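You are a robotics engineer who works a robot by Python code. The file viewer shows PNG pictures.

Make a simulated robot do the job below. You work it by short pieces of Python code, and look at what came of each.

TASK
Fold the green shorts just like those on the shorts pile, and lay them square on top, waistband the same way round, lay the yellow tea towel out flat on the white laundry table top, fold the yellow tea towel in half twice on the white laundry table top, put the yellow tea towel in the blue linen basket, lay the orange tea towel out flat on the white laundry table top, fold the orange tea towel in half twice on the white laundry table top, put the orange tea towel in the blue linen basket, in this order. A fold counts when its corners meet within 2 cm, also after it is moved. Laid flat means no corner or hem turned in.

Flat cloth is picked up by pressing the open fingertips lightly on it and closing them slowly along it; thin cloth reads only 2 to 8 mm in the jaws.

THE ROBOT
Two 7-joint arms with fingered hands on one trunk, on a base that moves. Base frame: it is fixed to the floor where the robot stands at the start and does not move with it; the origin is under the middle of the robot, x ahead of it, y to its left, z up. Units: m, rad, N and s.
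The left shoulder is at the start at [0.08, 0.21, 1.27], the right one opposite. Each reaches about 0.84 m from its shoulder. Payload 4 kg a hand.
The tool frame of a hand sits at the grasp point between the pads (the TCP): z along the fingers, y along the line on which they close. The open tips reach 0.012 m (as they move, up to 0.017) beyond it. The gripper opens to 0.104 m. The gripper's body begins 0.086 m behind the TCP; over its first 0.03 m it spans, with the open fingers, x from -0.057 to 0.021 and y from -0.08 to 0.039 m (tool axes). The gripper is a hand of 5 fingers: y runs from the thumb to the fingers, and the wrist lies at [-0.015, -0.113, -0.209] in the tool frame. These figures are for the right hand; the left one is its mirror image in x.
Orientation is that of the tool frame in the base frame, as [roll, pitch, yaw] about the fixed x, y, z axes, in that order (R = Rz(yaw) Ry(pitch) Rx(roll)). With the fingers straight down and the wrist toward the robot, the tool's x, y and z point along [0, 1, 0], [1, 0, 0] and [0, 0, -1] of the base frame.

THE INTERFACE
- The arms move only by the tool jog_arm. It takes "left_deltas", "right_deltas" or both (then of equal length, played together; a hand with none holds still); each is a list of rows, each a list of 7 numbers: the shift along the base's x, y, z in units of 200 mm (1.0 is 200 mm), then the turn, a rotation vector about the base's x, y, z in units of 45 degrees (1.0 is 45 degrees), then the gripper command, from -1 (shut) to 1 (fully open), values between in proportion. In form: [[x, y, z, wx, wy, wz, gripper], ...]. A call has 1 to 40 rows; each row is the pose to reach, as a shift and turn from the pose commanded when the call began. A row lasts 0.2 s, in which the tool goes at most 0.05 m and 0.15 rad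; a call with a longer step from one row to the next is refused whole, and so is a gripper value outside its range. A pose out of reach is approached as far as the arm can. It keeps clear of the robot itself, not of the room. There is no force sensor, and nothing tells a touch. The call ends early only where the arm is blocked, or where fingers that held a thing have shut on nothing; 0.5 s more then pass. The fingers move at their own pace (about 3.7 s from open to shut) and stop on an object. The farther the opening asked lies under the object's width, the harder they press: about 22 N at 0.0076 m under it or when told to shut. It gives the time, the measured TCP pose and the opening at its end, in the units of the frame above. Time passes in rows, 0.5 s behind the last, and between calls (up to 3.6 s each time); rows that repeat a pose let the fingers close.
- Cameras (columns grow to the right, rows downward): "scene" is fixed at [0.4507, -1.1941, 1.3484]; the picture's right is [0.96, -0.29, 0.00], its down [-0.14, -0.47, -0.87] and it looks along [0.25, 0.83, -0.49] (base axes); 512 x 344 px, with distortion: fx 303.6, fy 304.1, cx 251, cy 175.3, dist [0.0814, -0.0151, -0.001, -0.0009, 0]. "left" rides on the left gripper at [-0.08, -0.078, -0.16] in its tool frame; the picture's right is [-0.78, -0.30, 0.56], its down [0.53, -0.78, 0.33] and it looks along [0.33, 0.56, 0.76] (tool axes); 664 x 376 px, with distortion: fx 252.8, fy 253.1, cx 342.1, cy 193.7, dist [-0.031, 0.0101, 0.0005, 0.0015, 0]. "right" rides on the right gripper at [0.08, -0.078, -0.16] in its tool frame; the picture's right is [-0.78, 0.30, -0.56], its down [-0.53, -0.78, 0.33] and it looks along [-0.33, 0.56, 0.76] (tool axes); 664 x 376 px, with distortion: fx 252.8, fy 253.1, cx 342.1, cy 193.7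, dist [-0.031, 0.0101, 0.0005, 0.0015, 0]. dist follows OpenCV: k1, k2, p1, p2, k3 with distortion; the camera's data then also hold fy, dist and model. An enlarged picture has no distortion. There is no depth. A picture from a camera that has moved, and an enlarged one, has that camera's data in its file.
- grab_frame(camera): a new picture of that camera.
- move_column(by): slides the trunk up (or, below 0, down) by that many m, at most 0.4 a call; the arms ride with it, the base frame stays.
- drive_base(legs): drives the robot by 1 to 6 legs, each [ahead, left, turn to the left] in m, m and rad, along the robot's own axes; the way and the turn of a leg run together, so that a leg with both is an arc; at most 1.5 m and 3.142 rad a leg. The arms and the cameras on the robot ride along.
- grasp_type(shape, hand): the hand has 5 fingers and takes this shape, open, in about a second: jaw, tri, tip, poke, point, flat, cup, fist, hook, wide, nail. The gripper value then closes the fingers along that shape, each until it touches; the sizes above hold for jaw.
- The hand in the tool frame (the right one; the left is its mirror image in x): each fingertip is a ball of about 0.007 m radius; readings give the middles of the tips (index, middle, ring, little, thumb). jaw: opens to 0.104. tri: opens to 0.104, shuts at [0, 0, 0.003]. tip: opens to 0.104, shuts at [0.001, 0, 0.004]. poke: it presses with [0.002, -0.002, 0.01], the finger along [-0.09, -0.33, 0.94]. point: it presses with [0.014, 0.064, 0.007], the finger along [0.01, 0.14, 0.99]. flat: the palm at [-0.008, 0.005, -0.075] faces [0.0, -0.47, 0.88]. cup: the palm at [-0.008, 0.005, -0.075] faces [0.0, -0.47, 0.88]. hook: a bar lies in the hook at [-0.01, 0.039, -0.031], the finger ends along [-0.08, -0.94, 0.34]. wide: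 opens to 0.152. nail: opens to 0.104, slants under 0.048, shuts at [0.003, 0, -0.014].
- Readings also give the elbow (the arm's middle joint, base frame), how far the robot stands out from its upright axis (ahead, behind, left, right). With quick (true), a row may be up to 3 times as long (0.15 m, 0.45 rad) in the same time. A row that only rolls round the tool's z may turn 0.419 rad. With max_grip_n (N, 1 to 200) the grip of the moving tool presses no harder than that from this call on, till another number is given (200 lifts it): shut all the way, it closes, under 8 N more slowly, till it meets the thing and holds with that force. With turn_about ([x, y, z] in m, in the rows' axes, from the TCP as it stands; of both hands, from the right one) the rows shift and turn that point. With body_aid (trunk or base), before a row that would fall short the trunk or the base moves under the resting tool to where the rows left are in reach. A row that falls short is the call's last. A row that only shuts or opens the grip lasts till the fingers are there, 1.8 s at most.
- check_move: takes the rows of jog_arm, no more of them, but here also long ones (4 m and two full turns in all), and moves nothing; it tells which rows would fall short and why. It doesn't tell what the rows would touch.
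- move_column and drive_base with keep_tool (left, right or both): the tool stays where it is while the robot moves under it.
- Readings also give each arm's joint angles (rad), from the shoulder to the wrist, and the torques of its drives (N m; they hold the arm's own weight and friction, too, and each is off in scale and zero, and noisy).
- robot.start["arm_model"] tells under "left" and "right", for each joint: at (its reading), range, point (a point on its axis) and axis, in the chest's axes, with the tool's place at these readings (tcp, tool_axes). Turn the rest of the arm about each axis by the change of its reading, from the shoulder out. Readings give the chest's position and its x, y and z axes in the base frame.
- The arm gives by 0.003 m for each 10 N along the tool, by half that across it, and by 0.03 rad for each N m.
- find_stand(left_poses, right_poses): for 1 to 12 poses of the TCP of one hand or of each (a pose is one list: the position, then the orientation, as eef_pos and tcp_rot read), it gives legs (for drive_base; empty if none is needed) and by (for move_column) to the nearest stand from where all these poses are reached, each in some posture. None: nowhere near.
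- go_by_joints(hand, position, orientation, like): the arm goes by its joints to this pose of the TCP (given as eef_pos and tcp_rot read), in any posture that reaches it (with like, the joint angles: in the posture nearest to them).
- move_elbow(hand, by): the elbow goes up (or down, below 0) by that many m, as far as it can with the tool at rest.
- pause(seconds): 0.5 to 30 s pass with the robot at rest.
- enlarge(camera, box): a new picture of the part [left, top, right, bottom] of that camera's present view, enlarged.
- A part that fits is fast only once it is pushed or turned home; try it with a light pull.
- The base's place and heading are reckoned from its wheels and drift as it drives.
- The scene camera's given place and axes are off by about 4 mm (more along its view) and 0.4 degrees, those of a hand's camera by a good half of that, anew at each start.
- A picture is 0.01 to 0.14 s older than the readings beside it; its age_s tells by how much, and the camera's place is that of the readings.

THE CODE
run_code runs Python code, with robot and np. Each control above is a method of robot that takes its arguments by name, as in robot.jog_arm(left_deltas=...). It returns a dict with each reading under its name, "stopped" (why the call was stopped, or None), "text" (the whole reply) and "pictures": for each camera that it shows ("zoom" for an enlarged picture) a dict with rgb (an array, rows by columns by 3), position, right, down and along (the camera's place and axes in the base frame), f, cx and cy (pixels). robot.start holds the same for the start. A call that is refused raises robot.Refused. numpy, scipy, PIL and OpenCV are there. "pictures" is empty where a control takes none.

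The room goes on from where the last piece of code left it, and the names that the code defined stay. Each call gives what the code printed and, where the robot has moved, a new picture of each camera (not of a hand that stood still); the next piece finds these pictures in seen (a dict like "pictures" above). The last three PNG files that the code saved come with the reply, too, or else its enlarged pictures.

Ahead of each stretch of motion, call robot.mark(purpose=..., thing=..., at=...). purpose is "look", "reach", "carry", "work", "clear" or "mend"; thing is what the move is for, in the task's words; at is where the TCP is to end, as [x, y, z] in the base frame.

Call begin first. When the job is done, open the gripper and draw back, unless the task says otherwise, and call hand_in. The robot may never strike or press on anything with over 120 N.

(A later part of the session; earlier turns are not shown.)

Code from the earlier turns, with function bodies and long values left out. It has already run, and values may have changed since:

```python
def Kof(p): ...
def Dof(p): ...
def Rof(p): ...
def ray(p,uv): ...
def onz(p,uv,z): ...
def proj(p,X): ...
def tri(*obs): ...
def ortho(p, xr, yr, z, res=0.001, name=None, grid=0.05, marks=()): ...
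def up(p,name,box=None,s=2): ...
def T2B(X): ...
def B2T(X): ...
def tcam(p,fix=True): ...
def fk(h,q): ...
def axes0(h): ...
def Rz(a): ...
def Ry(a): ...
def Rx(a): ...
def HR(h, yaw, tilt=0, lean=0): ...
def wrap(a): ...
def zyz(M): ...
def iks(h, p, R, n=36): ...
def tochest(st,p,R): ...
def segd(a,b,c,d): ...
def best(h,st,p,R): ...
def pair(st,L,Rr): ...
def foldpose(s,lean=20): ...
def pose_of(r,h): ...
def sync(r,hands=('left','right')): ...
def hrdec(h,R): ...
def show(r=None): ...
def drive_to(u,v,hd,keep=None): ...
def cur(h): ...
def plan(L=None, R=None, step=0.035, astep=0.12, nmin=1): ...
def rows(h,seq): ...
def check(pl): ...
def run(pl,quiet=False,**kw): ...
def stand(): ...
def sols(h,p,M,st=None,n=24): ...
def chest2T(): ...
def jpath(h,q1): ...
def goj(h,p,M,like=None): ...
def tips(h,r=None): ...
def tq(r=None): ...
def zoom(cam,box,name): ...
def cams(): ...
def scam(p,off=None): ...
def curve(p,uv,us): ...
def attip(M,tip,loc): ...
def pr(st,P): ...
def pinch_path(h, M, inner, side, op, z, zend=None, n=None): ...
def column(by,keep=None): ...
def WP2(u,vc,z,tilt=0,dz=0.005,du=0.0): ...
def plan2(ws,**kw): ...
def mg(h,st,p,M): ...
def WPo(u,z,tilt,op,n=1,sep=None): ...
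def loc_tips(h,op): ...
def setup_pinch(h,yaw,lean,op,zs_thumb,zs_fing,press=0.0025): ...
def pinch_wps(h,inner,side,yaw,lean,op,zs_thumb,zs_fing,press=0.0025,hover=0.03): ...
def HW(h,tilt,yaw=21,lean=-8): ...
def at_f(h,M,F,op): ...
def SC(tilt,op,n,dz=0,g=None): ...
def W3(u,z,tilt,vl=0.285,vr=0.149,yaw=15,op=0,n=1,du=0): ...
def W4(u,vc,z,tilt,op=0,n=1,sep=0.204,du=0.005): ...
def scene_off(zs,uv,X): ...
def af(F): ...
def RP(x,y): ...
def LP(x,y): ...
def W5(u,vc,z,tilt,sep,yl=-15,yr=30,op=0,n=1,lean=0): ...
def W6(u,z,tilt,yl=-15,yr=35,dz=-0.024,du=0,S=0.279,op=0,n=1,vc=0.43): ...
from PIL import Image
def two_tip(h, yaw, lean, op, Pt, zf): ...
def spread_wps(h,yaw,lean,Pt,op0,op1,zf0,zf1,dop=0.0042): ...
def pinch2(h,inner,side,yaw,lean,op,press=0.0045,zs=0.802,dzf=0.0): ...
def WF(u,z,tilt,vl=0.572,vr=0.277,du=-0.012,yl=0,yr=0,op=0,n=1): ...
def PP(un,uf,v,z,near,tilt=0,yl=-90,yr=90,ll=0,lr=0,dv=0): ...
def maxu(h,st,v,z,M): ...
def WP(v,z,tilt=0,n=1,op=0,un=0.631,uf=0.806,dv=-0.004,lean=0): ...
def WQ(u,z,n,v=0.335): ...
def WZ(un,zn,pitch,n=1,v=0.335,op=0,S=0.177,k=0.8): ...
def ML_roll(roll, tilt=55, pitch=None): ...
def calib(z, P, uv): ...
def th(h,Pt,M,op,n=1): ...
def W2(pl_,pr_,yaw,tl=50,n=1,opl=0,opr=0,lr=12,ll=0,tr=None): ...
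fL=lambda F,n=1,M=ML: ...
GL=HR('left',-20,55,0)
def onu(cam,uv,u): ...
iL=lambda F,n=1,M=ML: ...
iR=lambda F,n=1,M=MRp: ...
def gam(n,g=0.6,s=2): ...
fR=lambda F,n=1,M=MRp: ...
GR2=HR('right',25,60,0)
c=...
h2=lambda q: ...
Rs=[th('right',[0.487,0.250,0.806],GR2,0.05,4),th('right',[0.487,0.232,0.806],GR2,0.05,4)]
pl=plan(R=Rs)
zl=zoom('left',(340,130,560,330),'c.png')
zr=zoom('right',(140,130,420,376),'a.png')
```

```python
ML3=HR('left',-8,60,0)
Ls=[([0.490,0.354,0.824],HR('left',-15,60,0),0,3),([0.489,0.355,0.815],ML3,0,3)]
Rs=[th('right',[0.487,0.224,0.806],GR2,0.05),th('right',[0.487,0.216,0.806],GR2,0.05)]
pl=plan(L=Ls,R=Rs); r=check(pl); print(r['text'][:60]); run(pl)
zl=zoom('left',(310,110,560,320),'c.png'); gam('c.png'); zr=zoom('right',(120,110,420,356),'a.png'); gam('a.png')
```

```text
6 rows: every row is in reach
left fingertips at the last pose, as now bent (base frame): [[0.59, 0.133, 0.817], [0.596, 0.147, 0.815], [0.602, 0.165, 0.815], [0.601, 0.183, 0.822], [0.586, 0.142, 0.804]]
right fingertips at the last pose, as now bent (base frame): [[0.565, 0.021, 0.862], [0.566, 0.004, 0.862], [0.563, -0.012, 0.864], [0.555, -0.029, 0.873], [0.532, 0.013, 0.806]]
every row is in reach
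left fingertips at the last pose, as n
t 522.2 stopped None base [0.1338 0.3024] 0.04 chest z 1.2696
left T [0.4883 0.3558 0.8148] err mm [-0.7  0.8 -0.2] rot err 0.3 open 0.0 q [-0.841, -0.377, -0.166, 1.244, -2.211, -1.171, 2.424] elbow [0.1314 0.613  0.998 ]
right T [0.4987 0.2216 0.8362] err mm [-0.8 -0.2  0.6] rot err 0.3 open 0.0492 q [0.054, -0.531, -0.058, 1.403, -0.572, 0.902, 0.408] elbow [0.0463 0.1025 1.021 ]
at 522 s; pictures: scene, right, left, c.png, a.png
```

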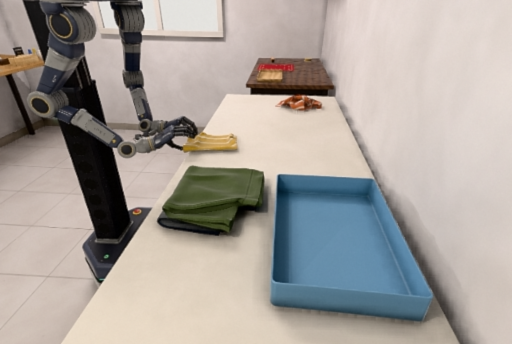

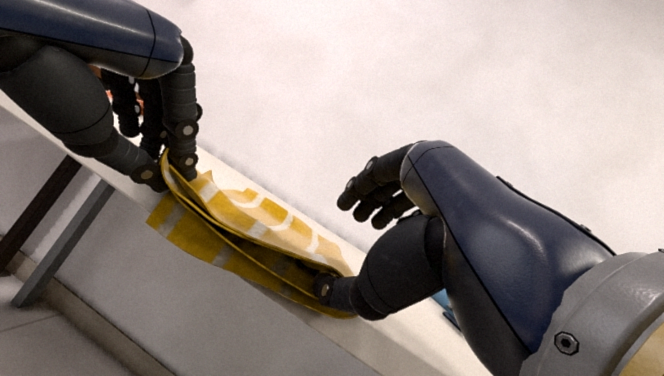

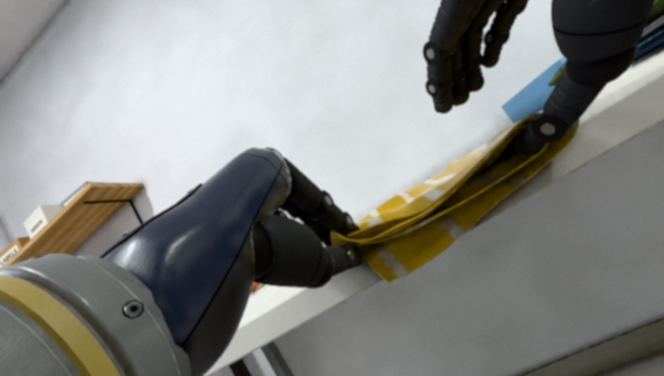

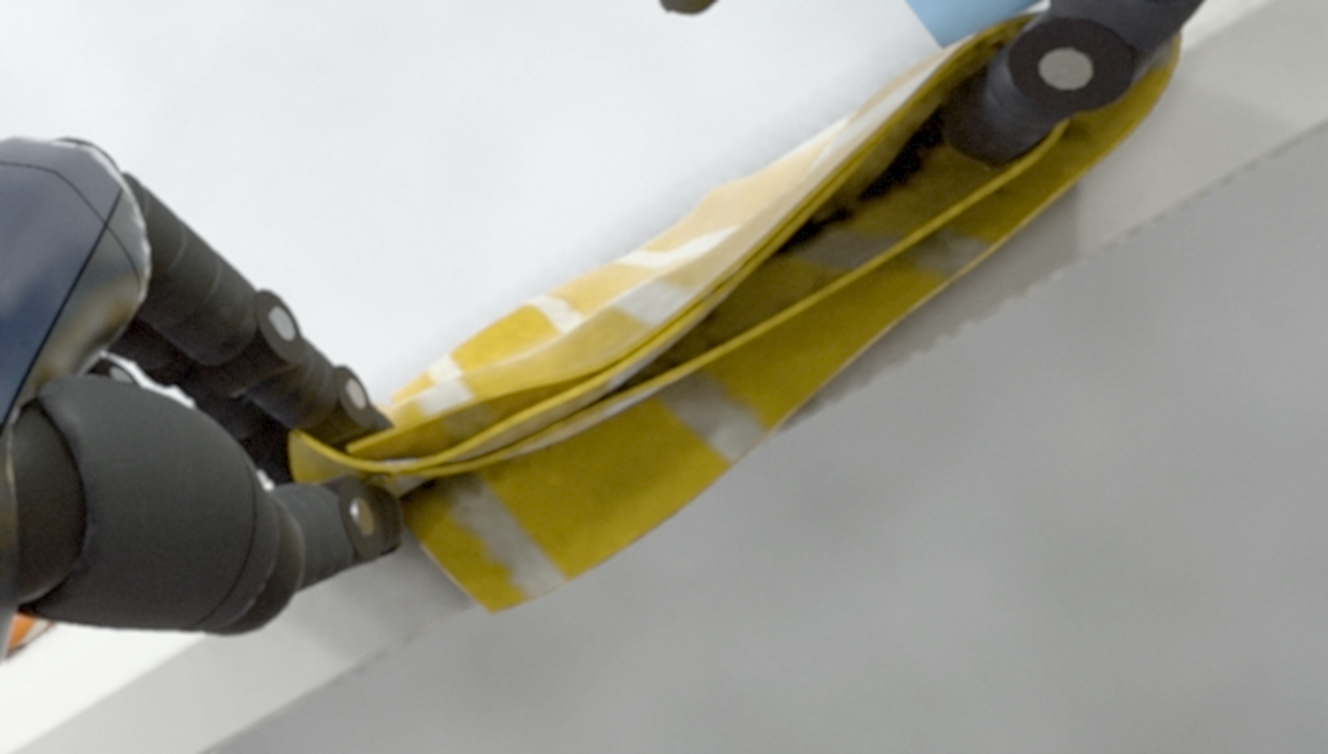

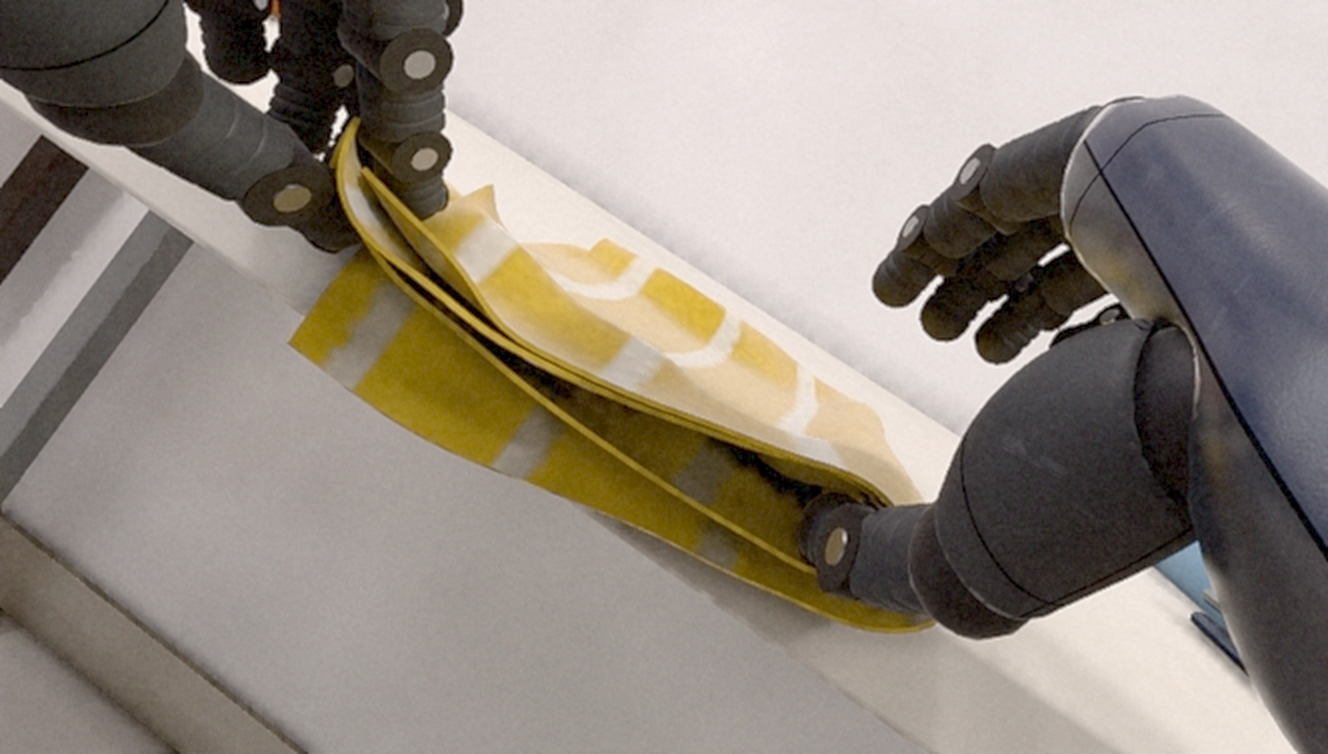

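```python
print('C',tri((zl,h2((492,612))),(zr,h2((290,343)))))
print('A',tri((zl,h2((292,430))),(zr,h2((357,118)))),'B',tri((zl,h2((348,450))),(zr,h2((365,168)))))
print('C s5',tri((zl,h2((970,262))),(zr,h2((712,562)))),'D s5',tri((zl,h2((858,268))),(zr,h2((690,497)))))
print('C s6',tri((zl,h2((748,447))),(zr,h2((510,472)))),'C s7',tri((zl,h2((548,586))),(zr,h2((338,378)))))
```

```text
C (array([0.4763, 0.3434, 0.7762]), [0.0003, 0.0003])
A (array([0.4681, 0.3559, 0.8277]), [0.0007, 0.0007]) B (array([0.4709, 0.3493, 0.8187]), [0.0008, 0.0008])
C s5 (array([0.4879, 0.2342, 0.7853]), [0.0006, 0.0006]) D s5 (array([0.4953, 0.2481, 0.793 ]), [0.0011, 0.0011])
C s6 (array([0.4846, 0.2855, 0.7772]), [0.0004, 0.0004]) C s7 (array([0.4816, 0.3322, 0.7737]), [0.0004, 0.0004])
at 522 s; pictures: none, as the robot has not moved
```

```python
Ls=[([0.487,0.336,0.820],ML3,0,3),([0.494,0.336,0.809],ML3,0,2),([0.500,0.336,0.804],ML3,0,2),([0.500,0.336,0.804],ML3,0,1)]
pl=plan(L=Ls); robot.mark(purpose='mend',thing='yellow tea towel',at=T2B([0.5,0.336,0.804]).tolist()); run(pl); print(tips('left'))
zr=zoom('right',(120,110,420,356),'b.png'); gam('b.png')
```

```text
t 524.0 stopped None base [0.1336 0.3025] 0.04 chest z 1.2698
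left T [0.493  0.3355 0.8097] err mm [-7.  -0.5  5.7] rot err 0.8 open 0.0 q [-0.834, -0.304, -0.202, 1.173, -2.192, -1.192, 2.412] elbow [0.1443 0.5977 0.99  ]
right T [0.4966 0.2216 0.8371] err mm [-2.9 -0.2  1.5] rot err 0.2 open 0.0492 q [0.054, -0.531, -0.058, 1.401, -0.572, 0.902, 0.407] elbow [0.0463 0.1025 1.021 ]
[[0.4984 0.3284 0.8117]
 [0.4986 0.3446 0.8093]
 [0.4966 0.3634 0.8092]
 [0.4897 0.3802 0.8159]
 [0.4916 0.3356 0.7995]]
at 524 s; pictures: scene, left, b.png
```

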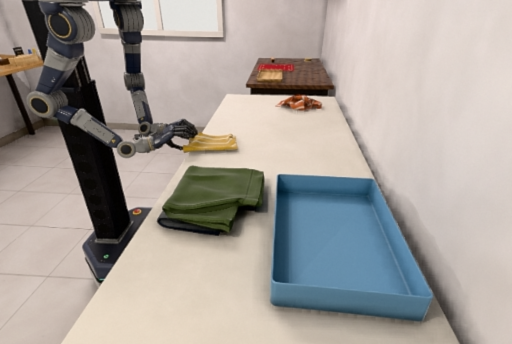

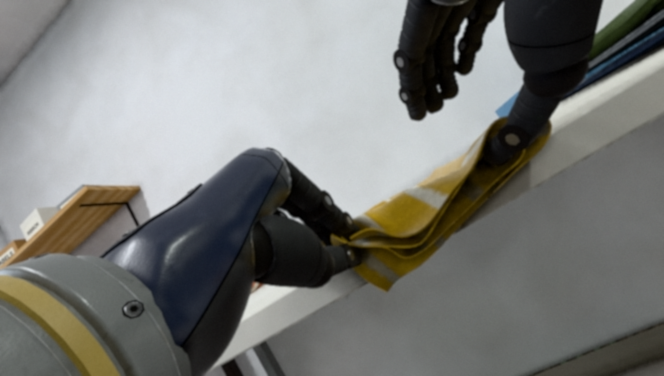

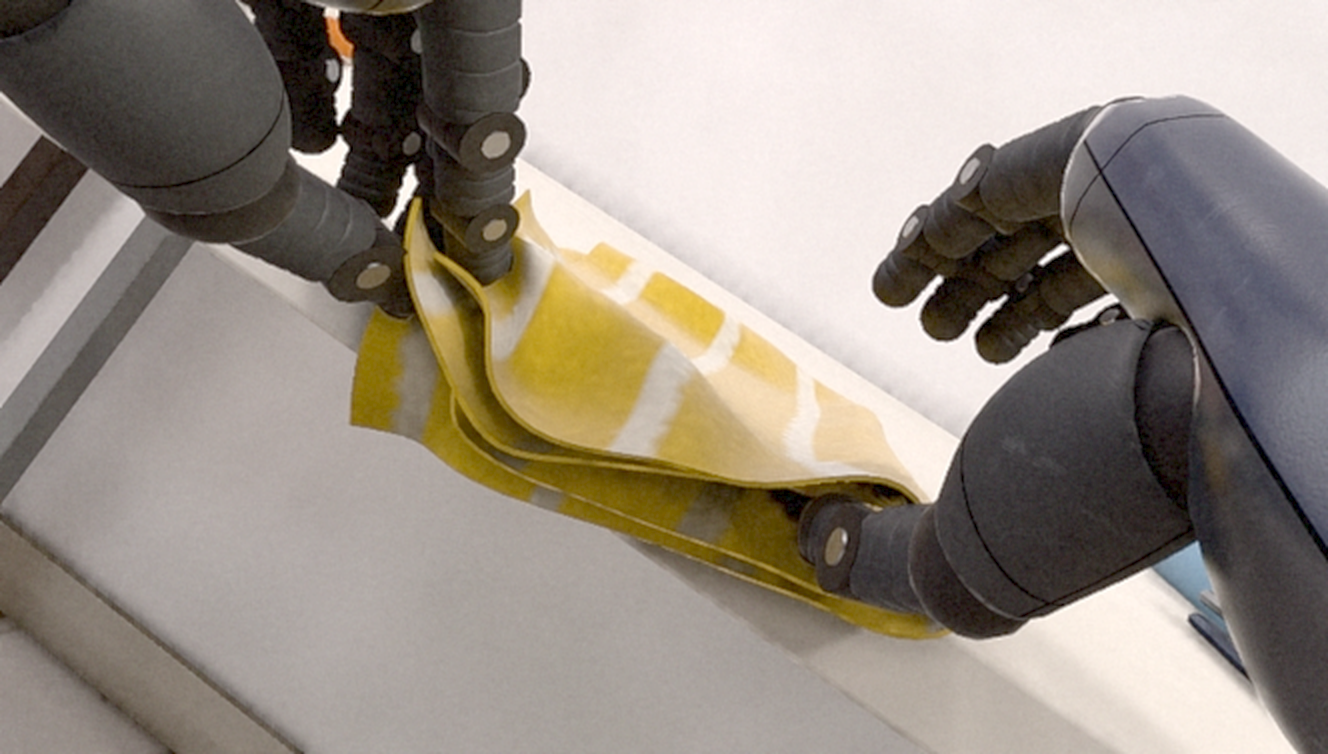

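```python
print('C',tri((tcam(seen['left']),(387,291)),(zr,h2((351,424)))))
pl=plan(L=[([0.4945,0.336,0.8085],ML3,0,2),([0.4945,0.336,0.8085],ML3,0,4)],R=[th('right',[0.487,0.214,0.806],GR2,0.05),th('right',[0.487,0.197,0.806],GR2,0.05)])
run(pl); print(tips('left'))
zl=zoom('left',(310,110,560,320),'c.png'); gam('c.png'); zr=zoom('right',(120,110,420,356),'a.png'); gam('a.png')
```

```text
C (array([0.4903, 0.3291, 0.7629]), [0.0008, 0.0008])
t 526.4 stopped None base [0.1338 0.3024] 0.04 chest z 1.2696
left T [0.4925 0.3358 0.8105] err mm [-2.  -0.2  2. ] rot err 0.5 open 0.0 q [-0.834, -0.314, -0.206, 1.189, -2.185, -1.189, 2.402] elbow [0.1435 0.5995 0.99  ]
right T [0.4993 0.2029 0.8362] err mm [-0.2  0.1  0.6] rot err 0.2 open 0.0492 q [0.016, -0.527, 0.017, 1.4, -0.59, 0.927, 0.457] elbow [0.0474 0.0976 1.02  ]
[[0.4978 0.3287 0.8125]
 [0.498  0.3449 0.8101]
 [0.496  0.3637 0.8099]
 [0.4891 0.3805 0.8167]
 [0.4913 0.3367 0.7996]]
at 526 s; pictures: scene, right, c.png, a.png
```

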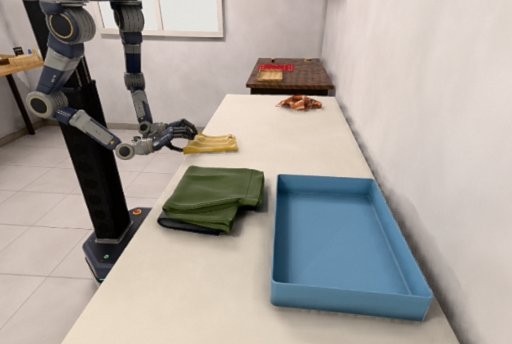

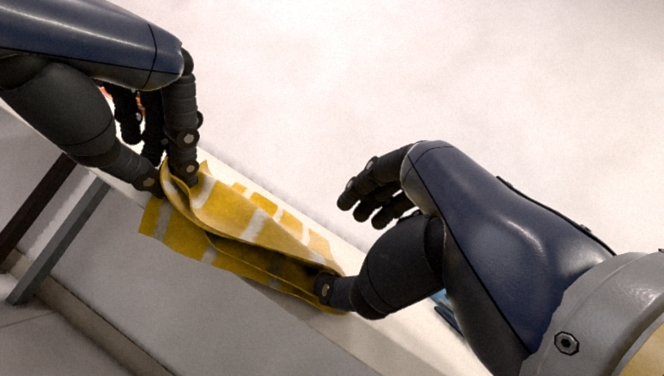

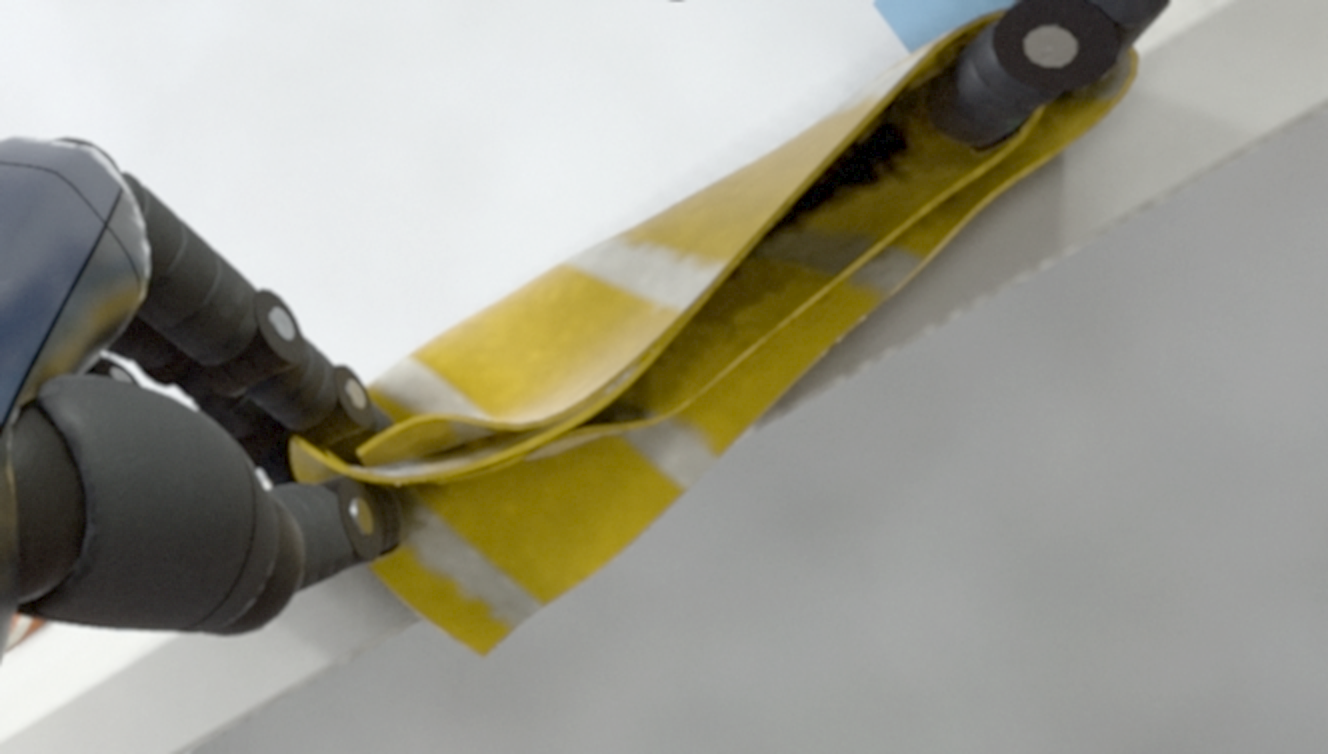

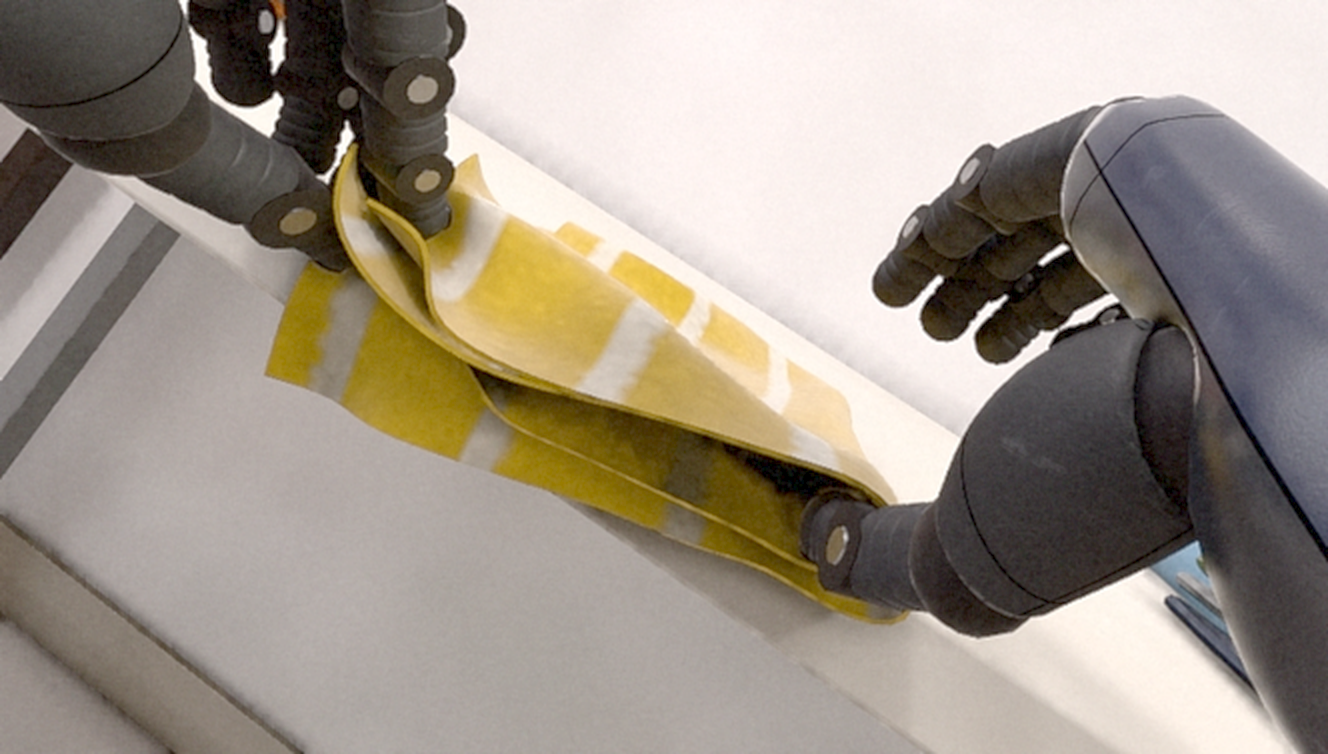

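```python
Ls=[([0.486,0.336,0.814],ML3,0,2),([0.479,0.335,0.813],ML3,0,2),([0.479,0.335,0.813],ML3,0,2),th('left',[0.476,0.335,0.800],ML3,0.035,7),th('left',[0.44,0.342,0.79],ML3,0.05,4),th('left',[0.42,0.36,0.77],HR('left',-15,60,0),0.062,3)]
Rs=[th('right',[0.487,0.201,0.806],GR2,0.05),th('right',[0.487,0.204,0.806],GR2,0.05),th('right',[0.474,0.202,0.803],GR2,0.05),th('right',[0.445,0.192,0.795],GR2,0.05),th('right',[0.43,0.185,0.78],GR2,0.06),th('right',[0.42,0.185,0.77],GR2,0.062)]
pl=plan(L=Ls,R=Rs); r=check(pl); print(r['text'][:60])
robot.mark(purpose='clear',thing='yellow tea towel',at=T2B(Ls[-1][0]).tolist()); run(pl)
zl=zoom('left',(330,110,520,290),'c.png'); gam('c.png'); zr=zoom('right',(150,110,360,300),'a.png'); gam('a.png'); zc=zoom('scene',(176,122,246,164),'b.png')
```

```text
20 rows: every row is in reach
left fingertips at the last pose, as now bent (base frame): [[0.541, 0.153, 0.807], [0.548, 0.167, 0.805], [0.556, 0.184, 0.805], [0.557, 0.202, 0.812], [0.538, 0.164, 0.794]]
right fingertips at the last pose, as now bent (base frame): [[0.495, 0.018, 0.831], [0.495, 0.001, 0.831], [0.493, -0.015, 0.833], [0.484, -0.032, 0.842], [0.462, 0.01, 0.775]]
every row is in reach
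left fingertips at the last pose, as n
t 531.1 stopped None base [0.1338 0.3024] 0.04 chest z 1.2696
left T [0.4353 0.3559 0.805 ] err mm [-0.8  0.2  0.2] rot err 0.2 open 0.0605 q [-0.944, -0.471, -0.195, 1.236, -2.257, -1.246, 2.496] elbow [0.1272 0.6415 1.011 ]
right T [0.4353 0.1919 0.8049] err mm [ 0.1 -0.2  0.1] rot err 0.3 open 0.0607 q [0.019, -0.614, 0.063, 1.276, -0.553, 1.129, 0.368] elbow [0.0263 0.0986 1.036 ]
at 531 s; pictures: scene, right, left, c.png, a.png, b.png
```

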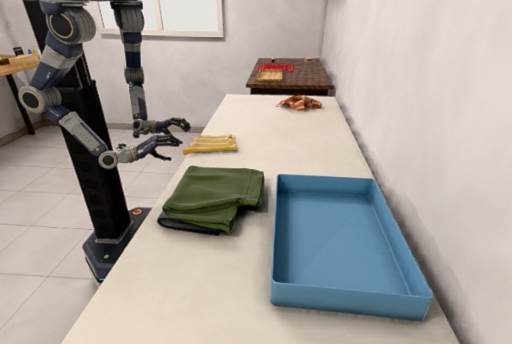

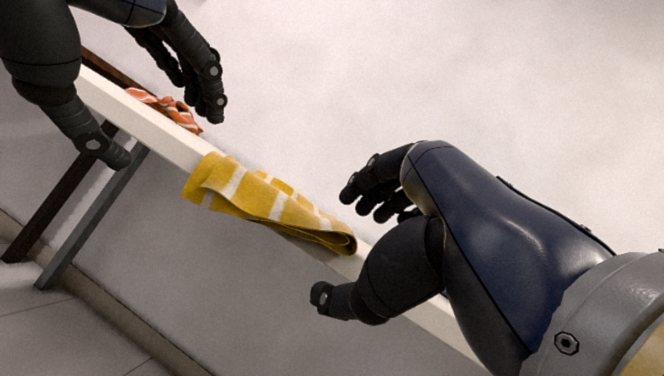

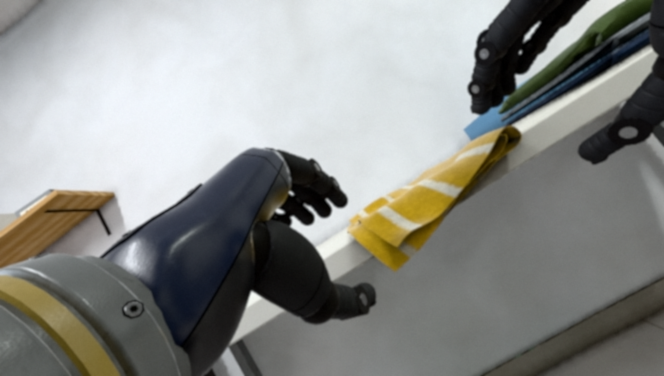

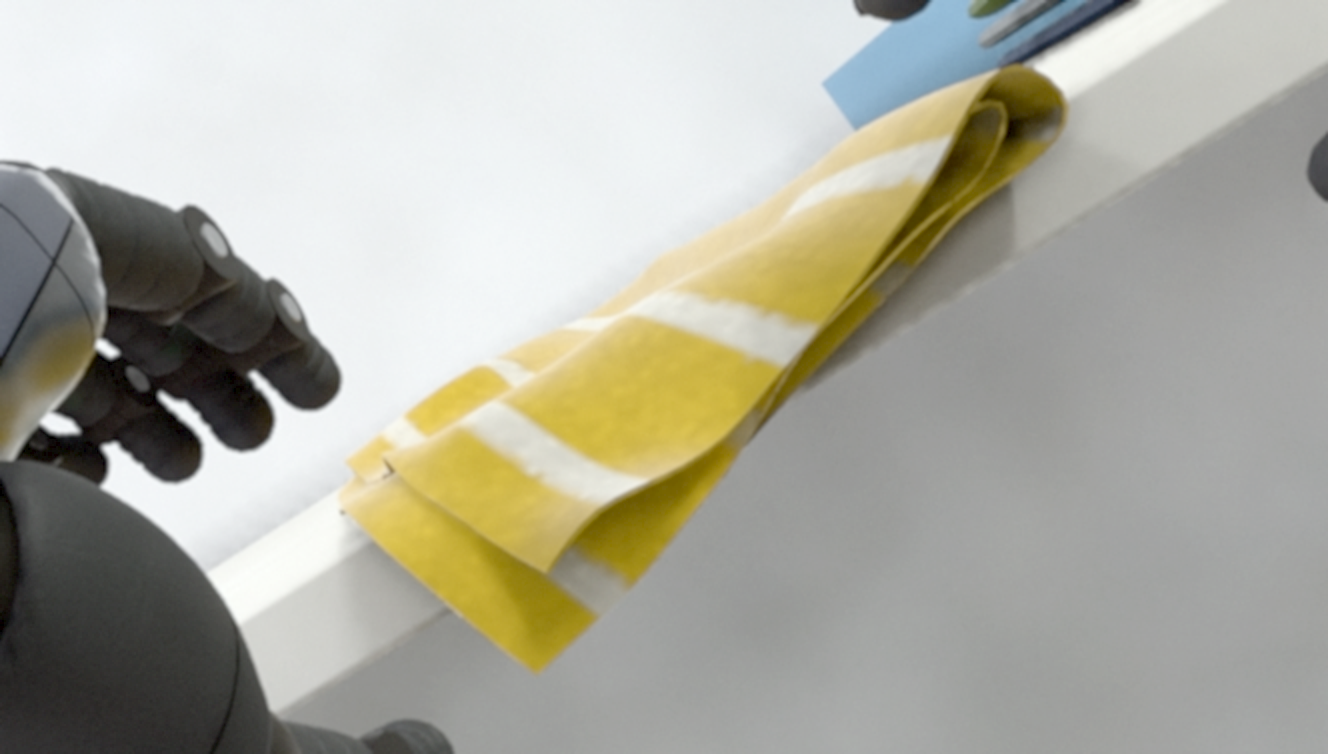

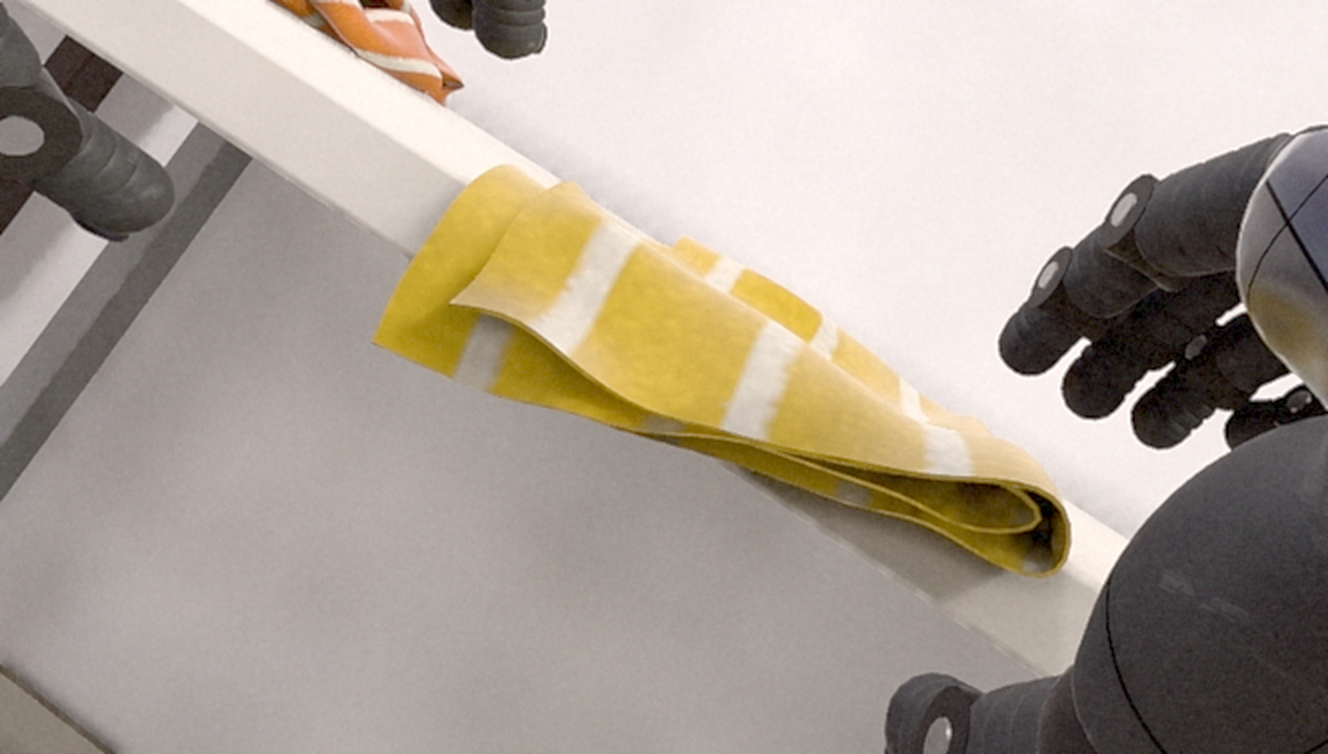

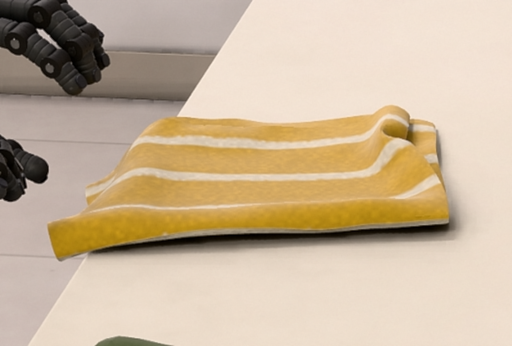

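```python
MRp=HR('right',10,-12,0); op=0.03
fR=lambda F,n=1,M=MRp:(at_f('right',M,F,op),M,op,n)
Rs=[([0.44,0.20,0.85],HR('right',15,48,0),0.05),([0.49,0.25,0.87],HR('right',8,20,0),0.035),fR([0.60,0.293,0.84],3),fR([0.60,0.293,0.8080],4),fR([0.672,0.293,0.8080],8),fR([0.672,0.293,0.835],2),fR([0.60,0.28,0.85],3)]
pL,MLc,gL=cur('left'); L1=th('left',[0.425,0.36,0.775],GL,0.062)
Ls=[(pL,MLc,gL)]*4+[L1]*3
pl=plan(L=Ls,R=Rs); r=check(pl); print(r['text'][:260])
if 'every row' in r['text']:
    robot.mark(purpose='work',thing='yellow tea towel',at=T2B(Rs[4][0]).tolist()); run(pl)
    c=cams()
    zl=zoom('left',(330,165,430,250),'c.png'); gam('c.png')
    ortho(c['right'],(0.46,0.78),(0.14,0.42),0.81,0.0005,'a.png',grid=0.02)
```

```text
30 rows: every row is in reach
left fingertips at the last pose, as now bent (base frame): [[0.559, 0.136, 0.836], [0.571, 0.148, 0.837], [0.58, 0.163, 0.84], [0.583, 0.179, 0.848], [0.531, 0.171, 0.775]]
right fingertips at the last pose, as now bent (base frame): [[0.68, 0.042, 0.848], [0.676, 0.025, 0.848], [0.673, 0.009, 0.852], [0.674, -0.007, 0.863], [0.605, 0.052, 0.865]]
every row is in reach
left fingertips at the last pose, as now bent (base frame): [[0.559, 0.136, 0.836], [0.571, 0.148, 0.837], [0.58, 0.163, 0.84], [0.583, 0.179, 0.848], [0.531, 0.171, 0.775]]
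right fingertips at the last pose, as now bent (base frame): [[0
t 537.5 stopped None base [0.1338 0.3024] 0.04 chest z 1.2699
left T [0.4431 0.3541 0.808 ] err mm [-0.4  0.9 -0.2] rot err 0.3 open 0.0605 q [-1.009, -0.539, -0.098, 1.363, -2.257, -1.056, 2.501] elbow [0.1249 0.66   1.023 ]
right T [0.5784 0.287  0.8592] err mm [1.  0.3 0.2] rot err 0.2 open 0.0285 q [0.173, 0.375, -0.867, 1.614, 0.066, -1.477, 0.546] elbow [0.3094 0.0632 0.986 ]
at 537 s; pictures: scene, right, left, c.png, a.png
```

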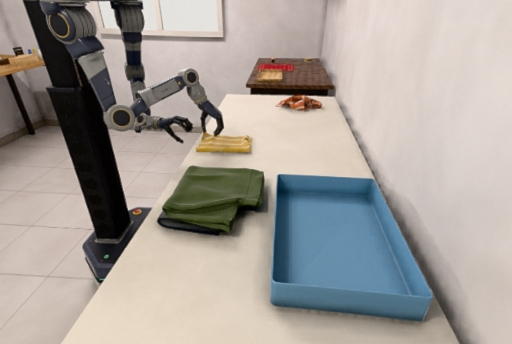

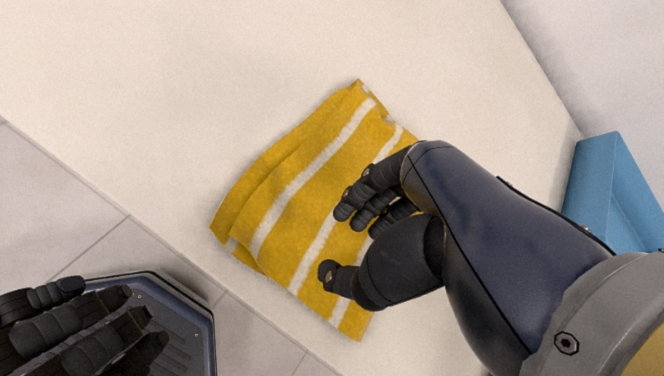

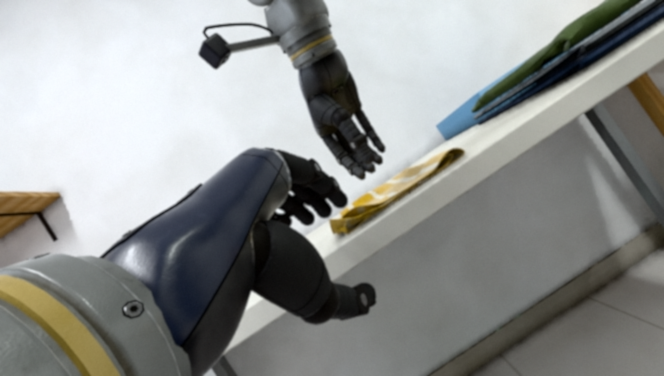

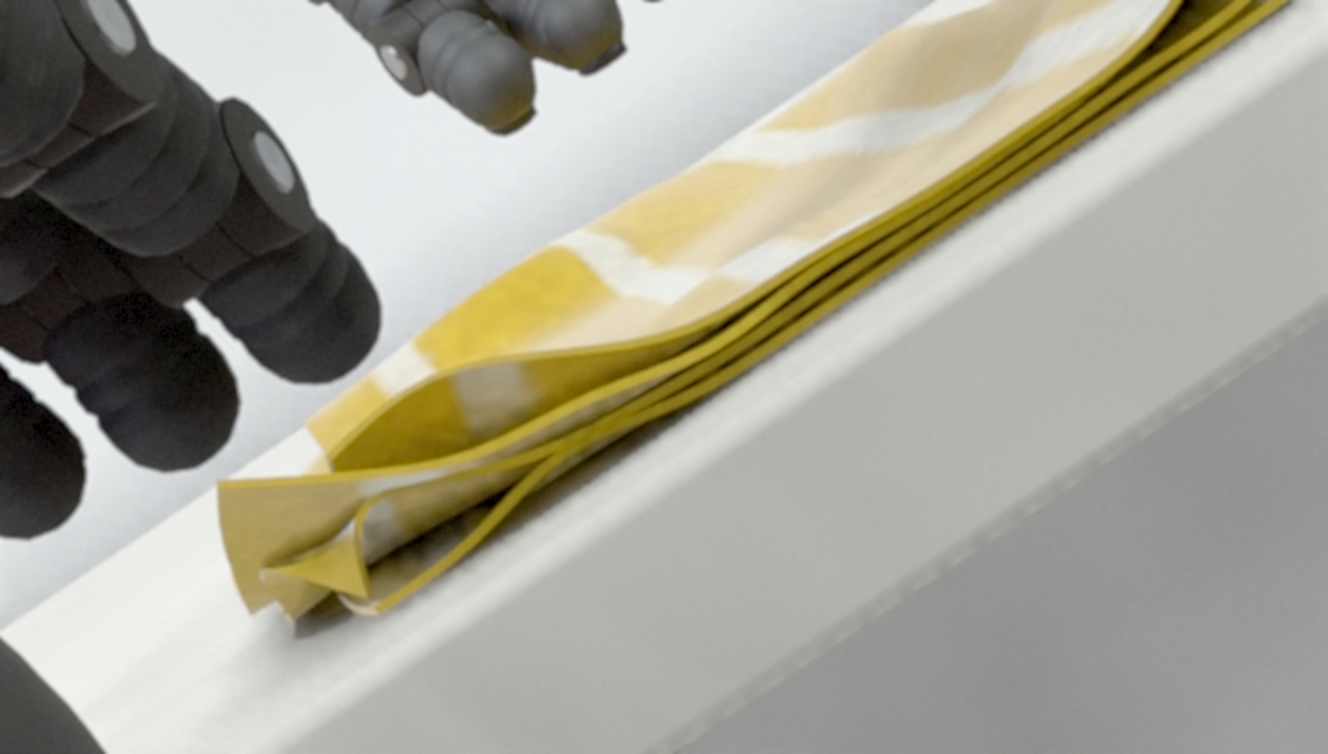

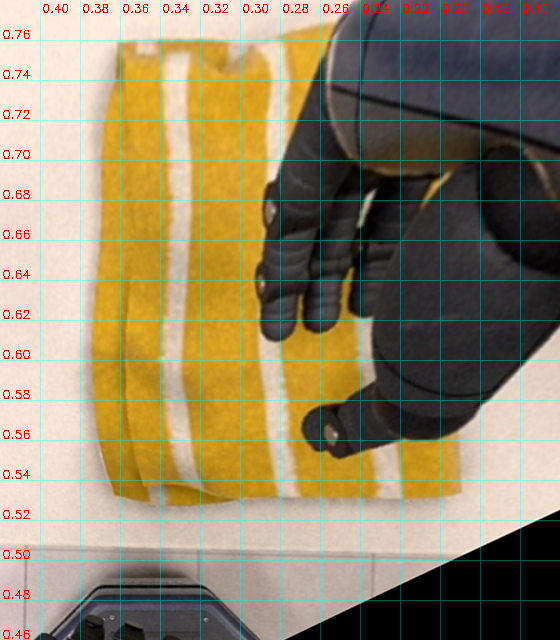

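```python
zr=zoom('right',(190,200,290,280),'a.png')
print('A',tri((zl,h2((220,482))),(c['right'],(209,229))),'B',tri((zl,h2((330,465))),(c['right'],(228,236))))
op=0.03; ML=HR('left',-10,-10,0); MRp=HR('right',25,-12,0)
fL=lambda F,n=1,M=ML:(at_f('left',M,F,op),M,op,n)
fR=lambda F,n=1,M=MRp:(at_f('right',M,F,op),M,op,n)
P=[0.665,0.235]
Ls=[([0.46,0.365,0.85],HR('left',-4,35,0),0.045),([0.50,0.36,0.865],HR('left',-5,10,0),0.035),fL([0.556,0.352,0.84],3),fL([0.549,0.353,0.822],3),fL([0.538,0.355,0.8080],4),fL([0.538,0.355,0.8080],10),fL([0.538,0.355,0.835],2),([0.485,0.365,0.86],HR('left',-5,10,0),0.035),([0.46,0.365,0.85],HR('left',-4,35,0),0.045),th('left',[0.425,0.36,0.775],GL,0.062,4)]
Rs=[fR([0.64,0.25,0.86]),fR(P+[0.85]),fR(P+[0.8085]),fR(P+[0.8085]),fR(P+[0.8085]),fR(P+[0.8085]),fR(P+[0.84]),fR([0.64,0.25,0.85]),fR([0.61,0.27,0.85],1,HR('right',15,-12,0)),fR([0.595,0.277,0.845],1,HR('right',10,-12,0))]
pl=plan(L=Ls,R=Rs); r=check(pl); print(r['text'][:260])
if 'every row' in r['text']:
    robot.mark(purpose='work',thing='yellow tea towel',at=T2B(Ls[4][0]).tolist()); run(pl)
    c=cams()
    zl=zoom('left',(325,185,405,250),'c.png'); gam('c.png'); zr=zoom('right',(180,170,300,290),'a.png')
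```

```text
A (array([0.5309, 0.3628, 0.8248]), [0.0013, 0.0013]) B (array([0.5356, 0.3498, 0.8188]), [0.0019, 0.0019])
41 rows: every row is in reach
left fingertips at the last pose, as now bent (base frame): [[0.559, 0.136, 0.836], [0.571, 0.148, 0.837], [0.58, 0.163, 0.84], [0.583, 0.179, 0.848], [0.531, 0.171, 0.775]]
right fingertips at the last pose, as now bent (base frame): [[0.659, 0.044, 0.846], [0.655, 0.028, 0.846], [0.653, 0.012, 0.85], [0.654, -0.005, 0.861], [0.615, 0.048, 0.856]]
every row is in reach
left fingertips at the last pose, as now bent (base frame): [[0.559, 0.136, 0.836], [0.571, 0.148, 0.837], [0.58, 0.163, 0.84], [0.583, 0.179, 0.848], [0.531, 0.171, 0.775]]
right fingertips at the last pose, as now bent (base frame): [[0
t 547.1 stopped None base [0.1338 0.3024] 0.04 chest z 1.2698
left T [0.4434 0.3536 0.8081] err mm [-0.1  0.4 -0.1] rot err 0.2 open 0.0628 q [-0.932, -0.543, -0.113, 1.365, -2.325, -1.023, 2.531] elbow [0.1133 0.6541 1.023 ]
right T [0.5726 0.2838 0.8552] err mm [0.2 0.1 1.2] rot err 0.1 open 0.0292 q [0.202, 0.351, -0.894, 1.632, 0.052, -1.473, 0.545] elbow [0.3017 0.0611 0.984 ]
at 547 s; pictures: scene, right, c.png, a.png
```

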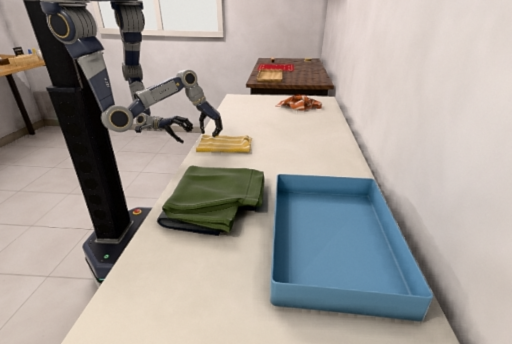

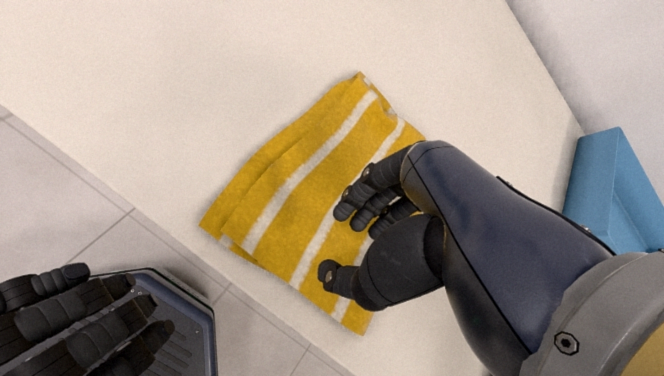

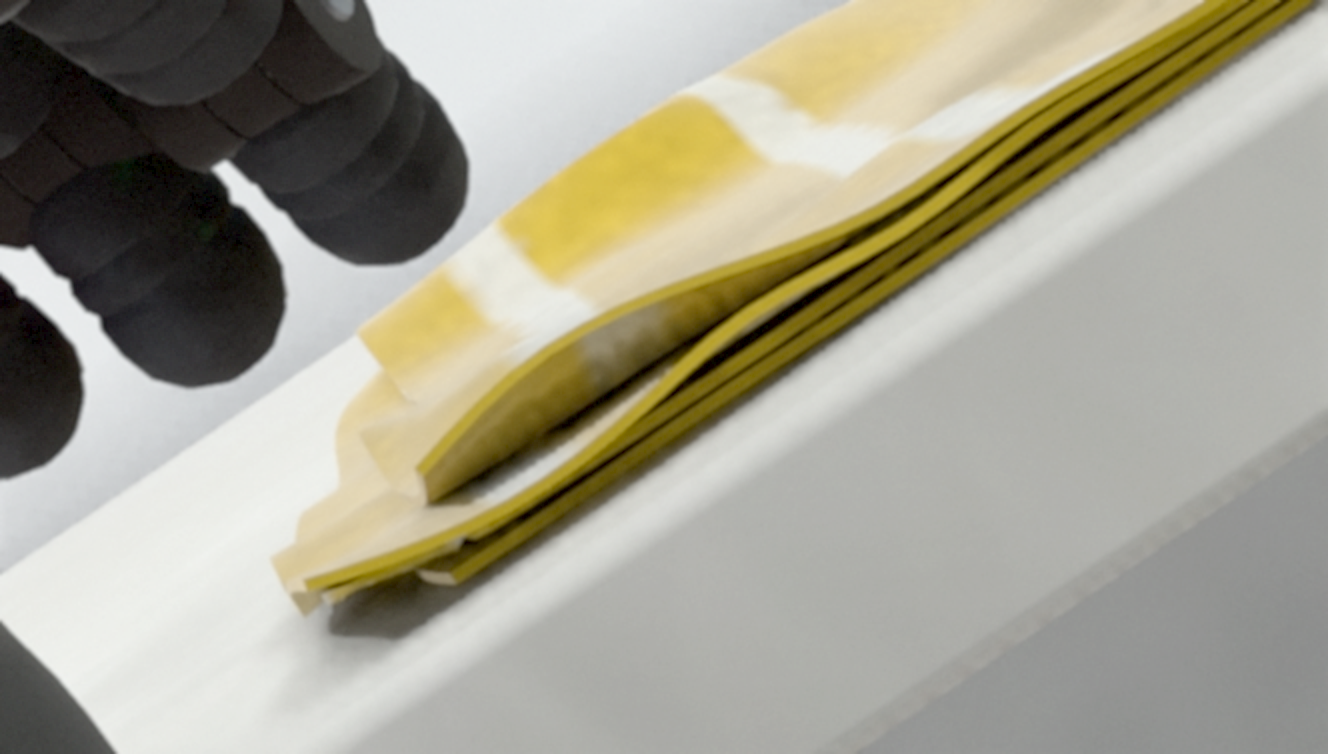

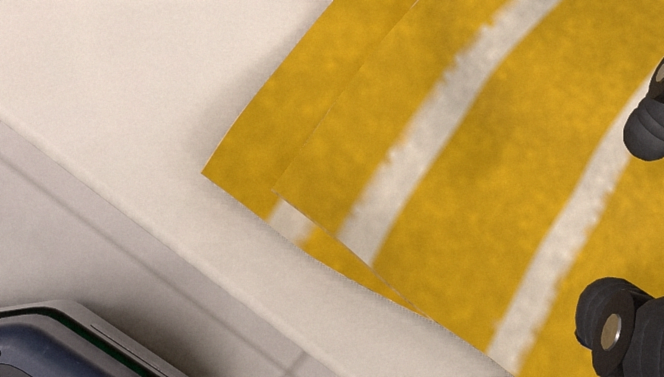

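```python
C=cams()
for c in C: Image.fromarray(C[c]['rgb']).resize((C[c]['rgb'].shape[1]*2,C[c]['rgb'].shape[0]*2),Image.LANCZOS).save(c+'.png')
print(stand()); print(cur('left')); print(cur('right'))
print(tips('left').round(3)); print(tips('right').round(3))
```

```text
(np.float64(0.1369698937989861), np.float64(0.3053602760555054), np.float64(0.040054430871728476), np.float64(1.2698))
(array([0.4435, 0.3533, 0.8082]), array([[ 0.342 ,  0.539 ,  0.7698],
       [ 0.9397, -0.1962, -0.2802],
       [ 0.    ,  0.8192, -0.5736]]), 0.062)
(array([0.5724, 0.2837, 0.854 ]), array([[-0.1736,  0.9633, -0.2048],
       [ 0.9848,  0.1699, -0.0361],
       [ 0.    , -0.2079, -0.9781]]), 0.03)
[[0.465 0.339 0.837]
 [0.471 0.356 0.836]
 [0.475 0.373 0.84 ]
 [0.47  0.39  0.848]
 [0.425 0.361 0.773]]
[[0.592 0.293 0.846]
 [0.595 0.277 0.846]
 [0.6   0.262 0.85 ]
 [0.607 0.246 0.863]
 [0.55  0.279 0.857]]
at 547 s; pictures: left.png, right.png, scene.png
```

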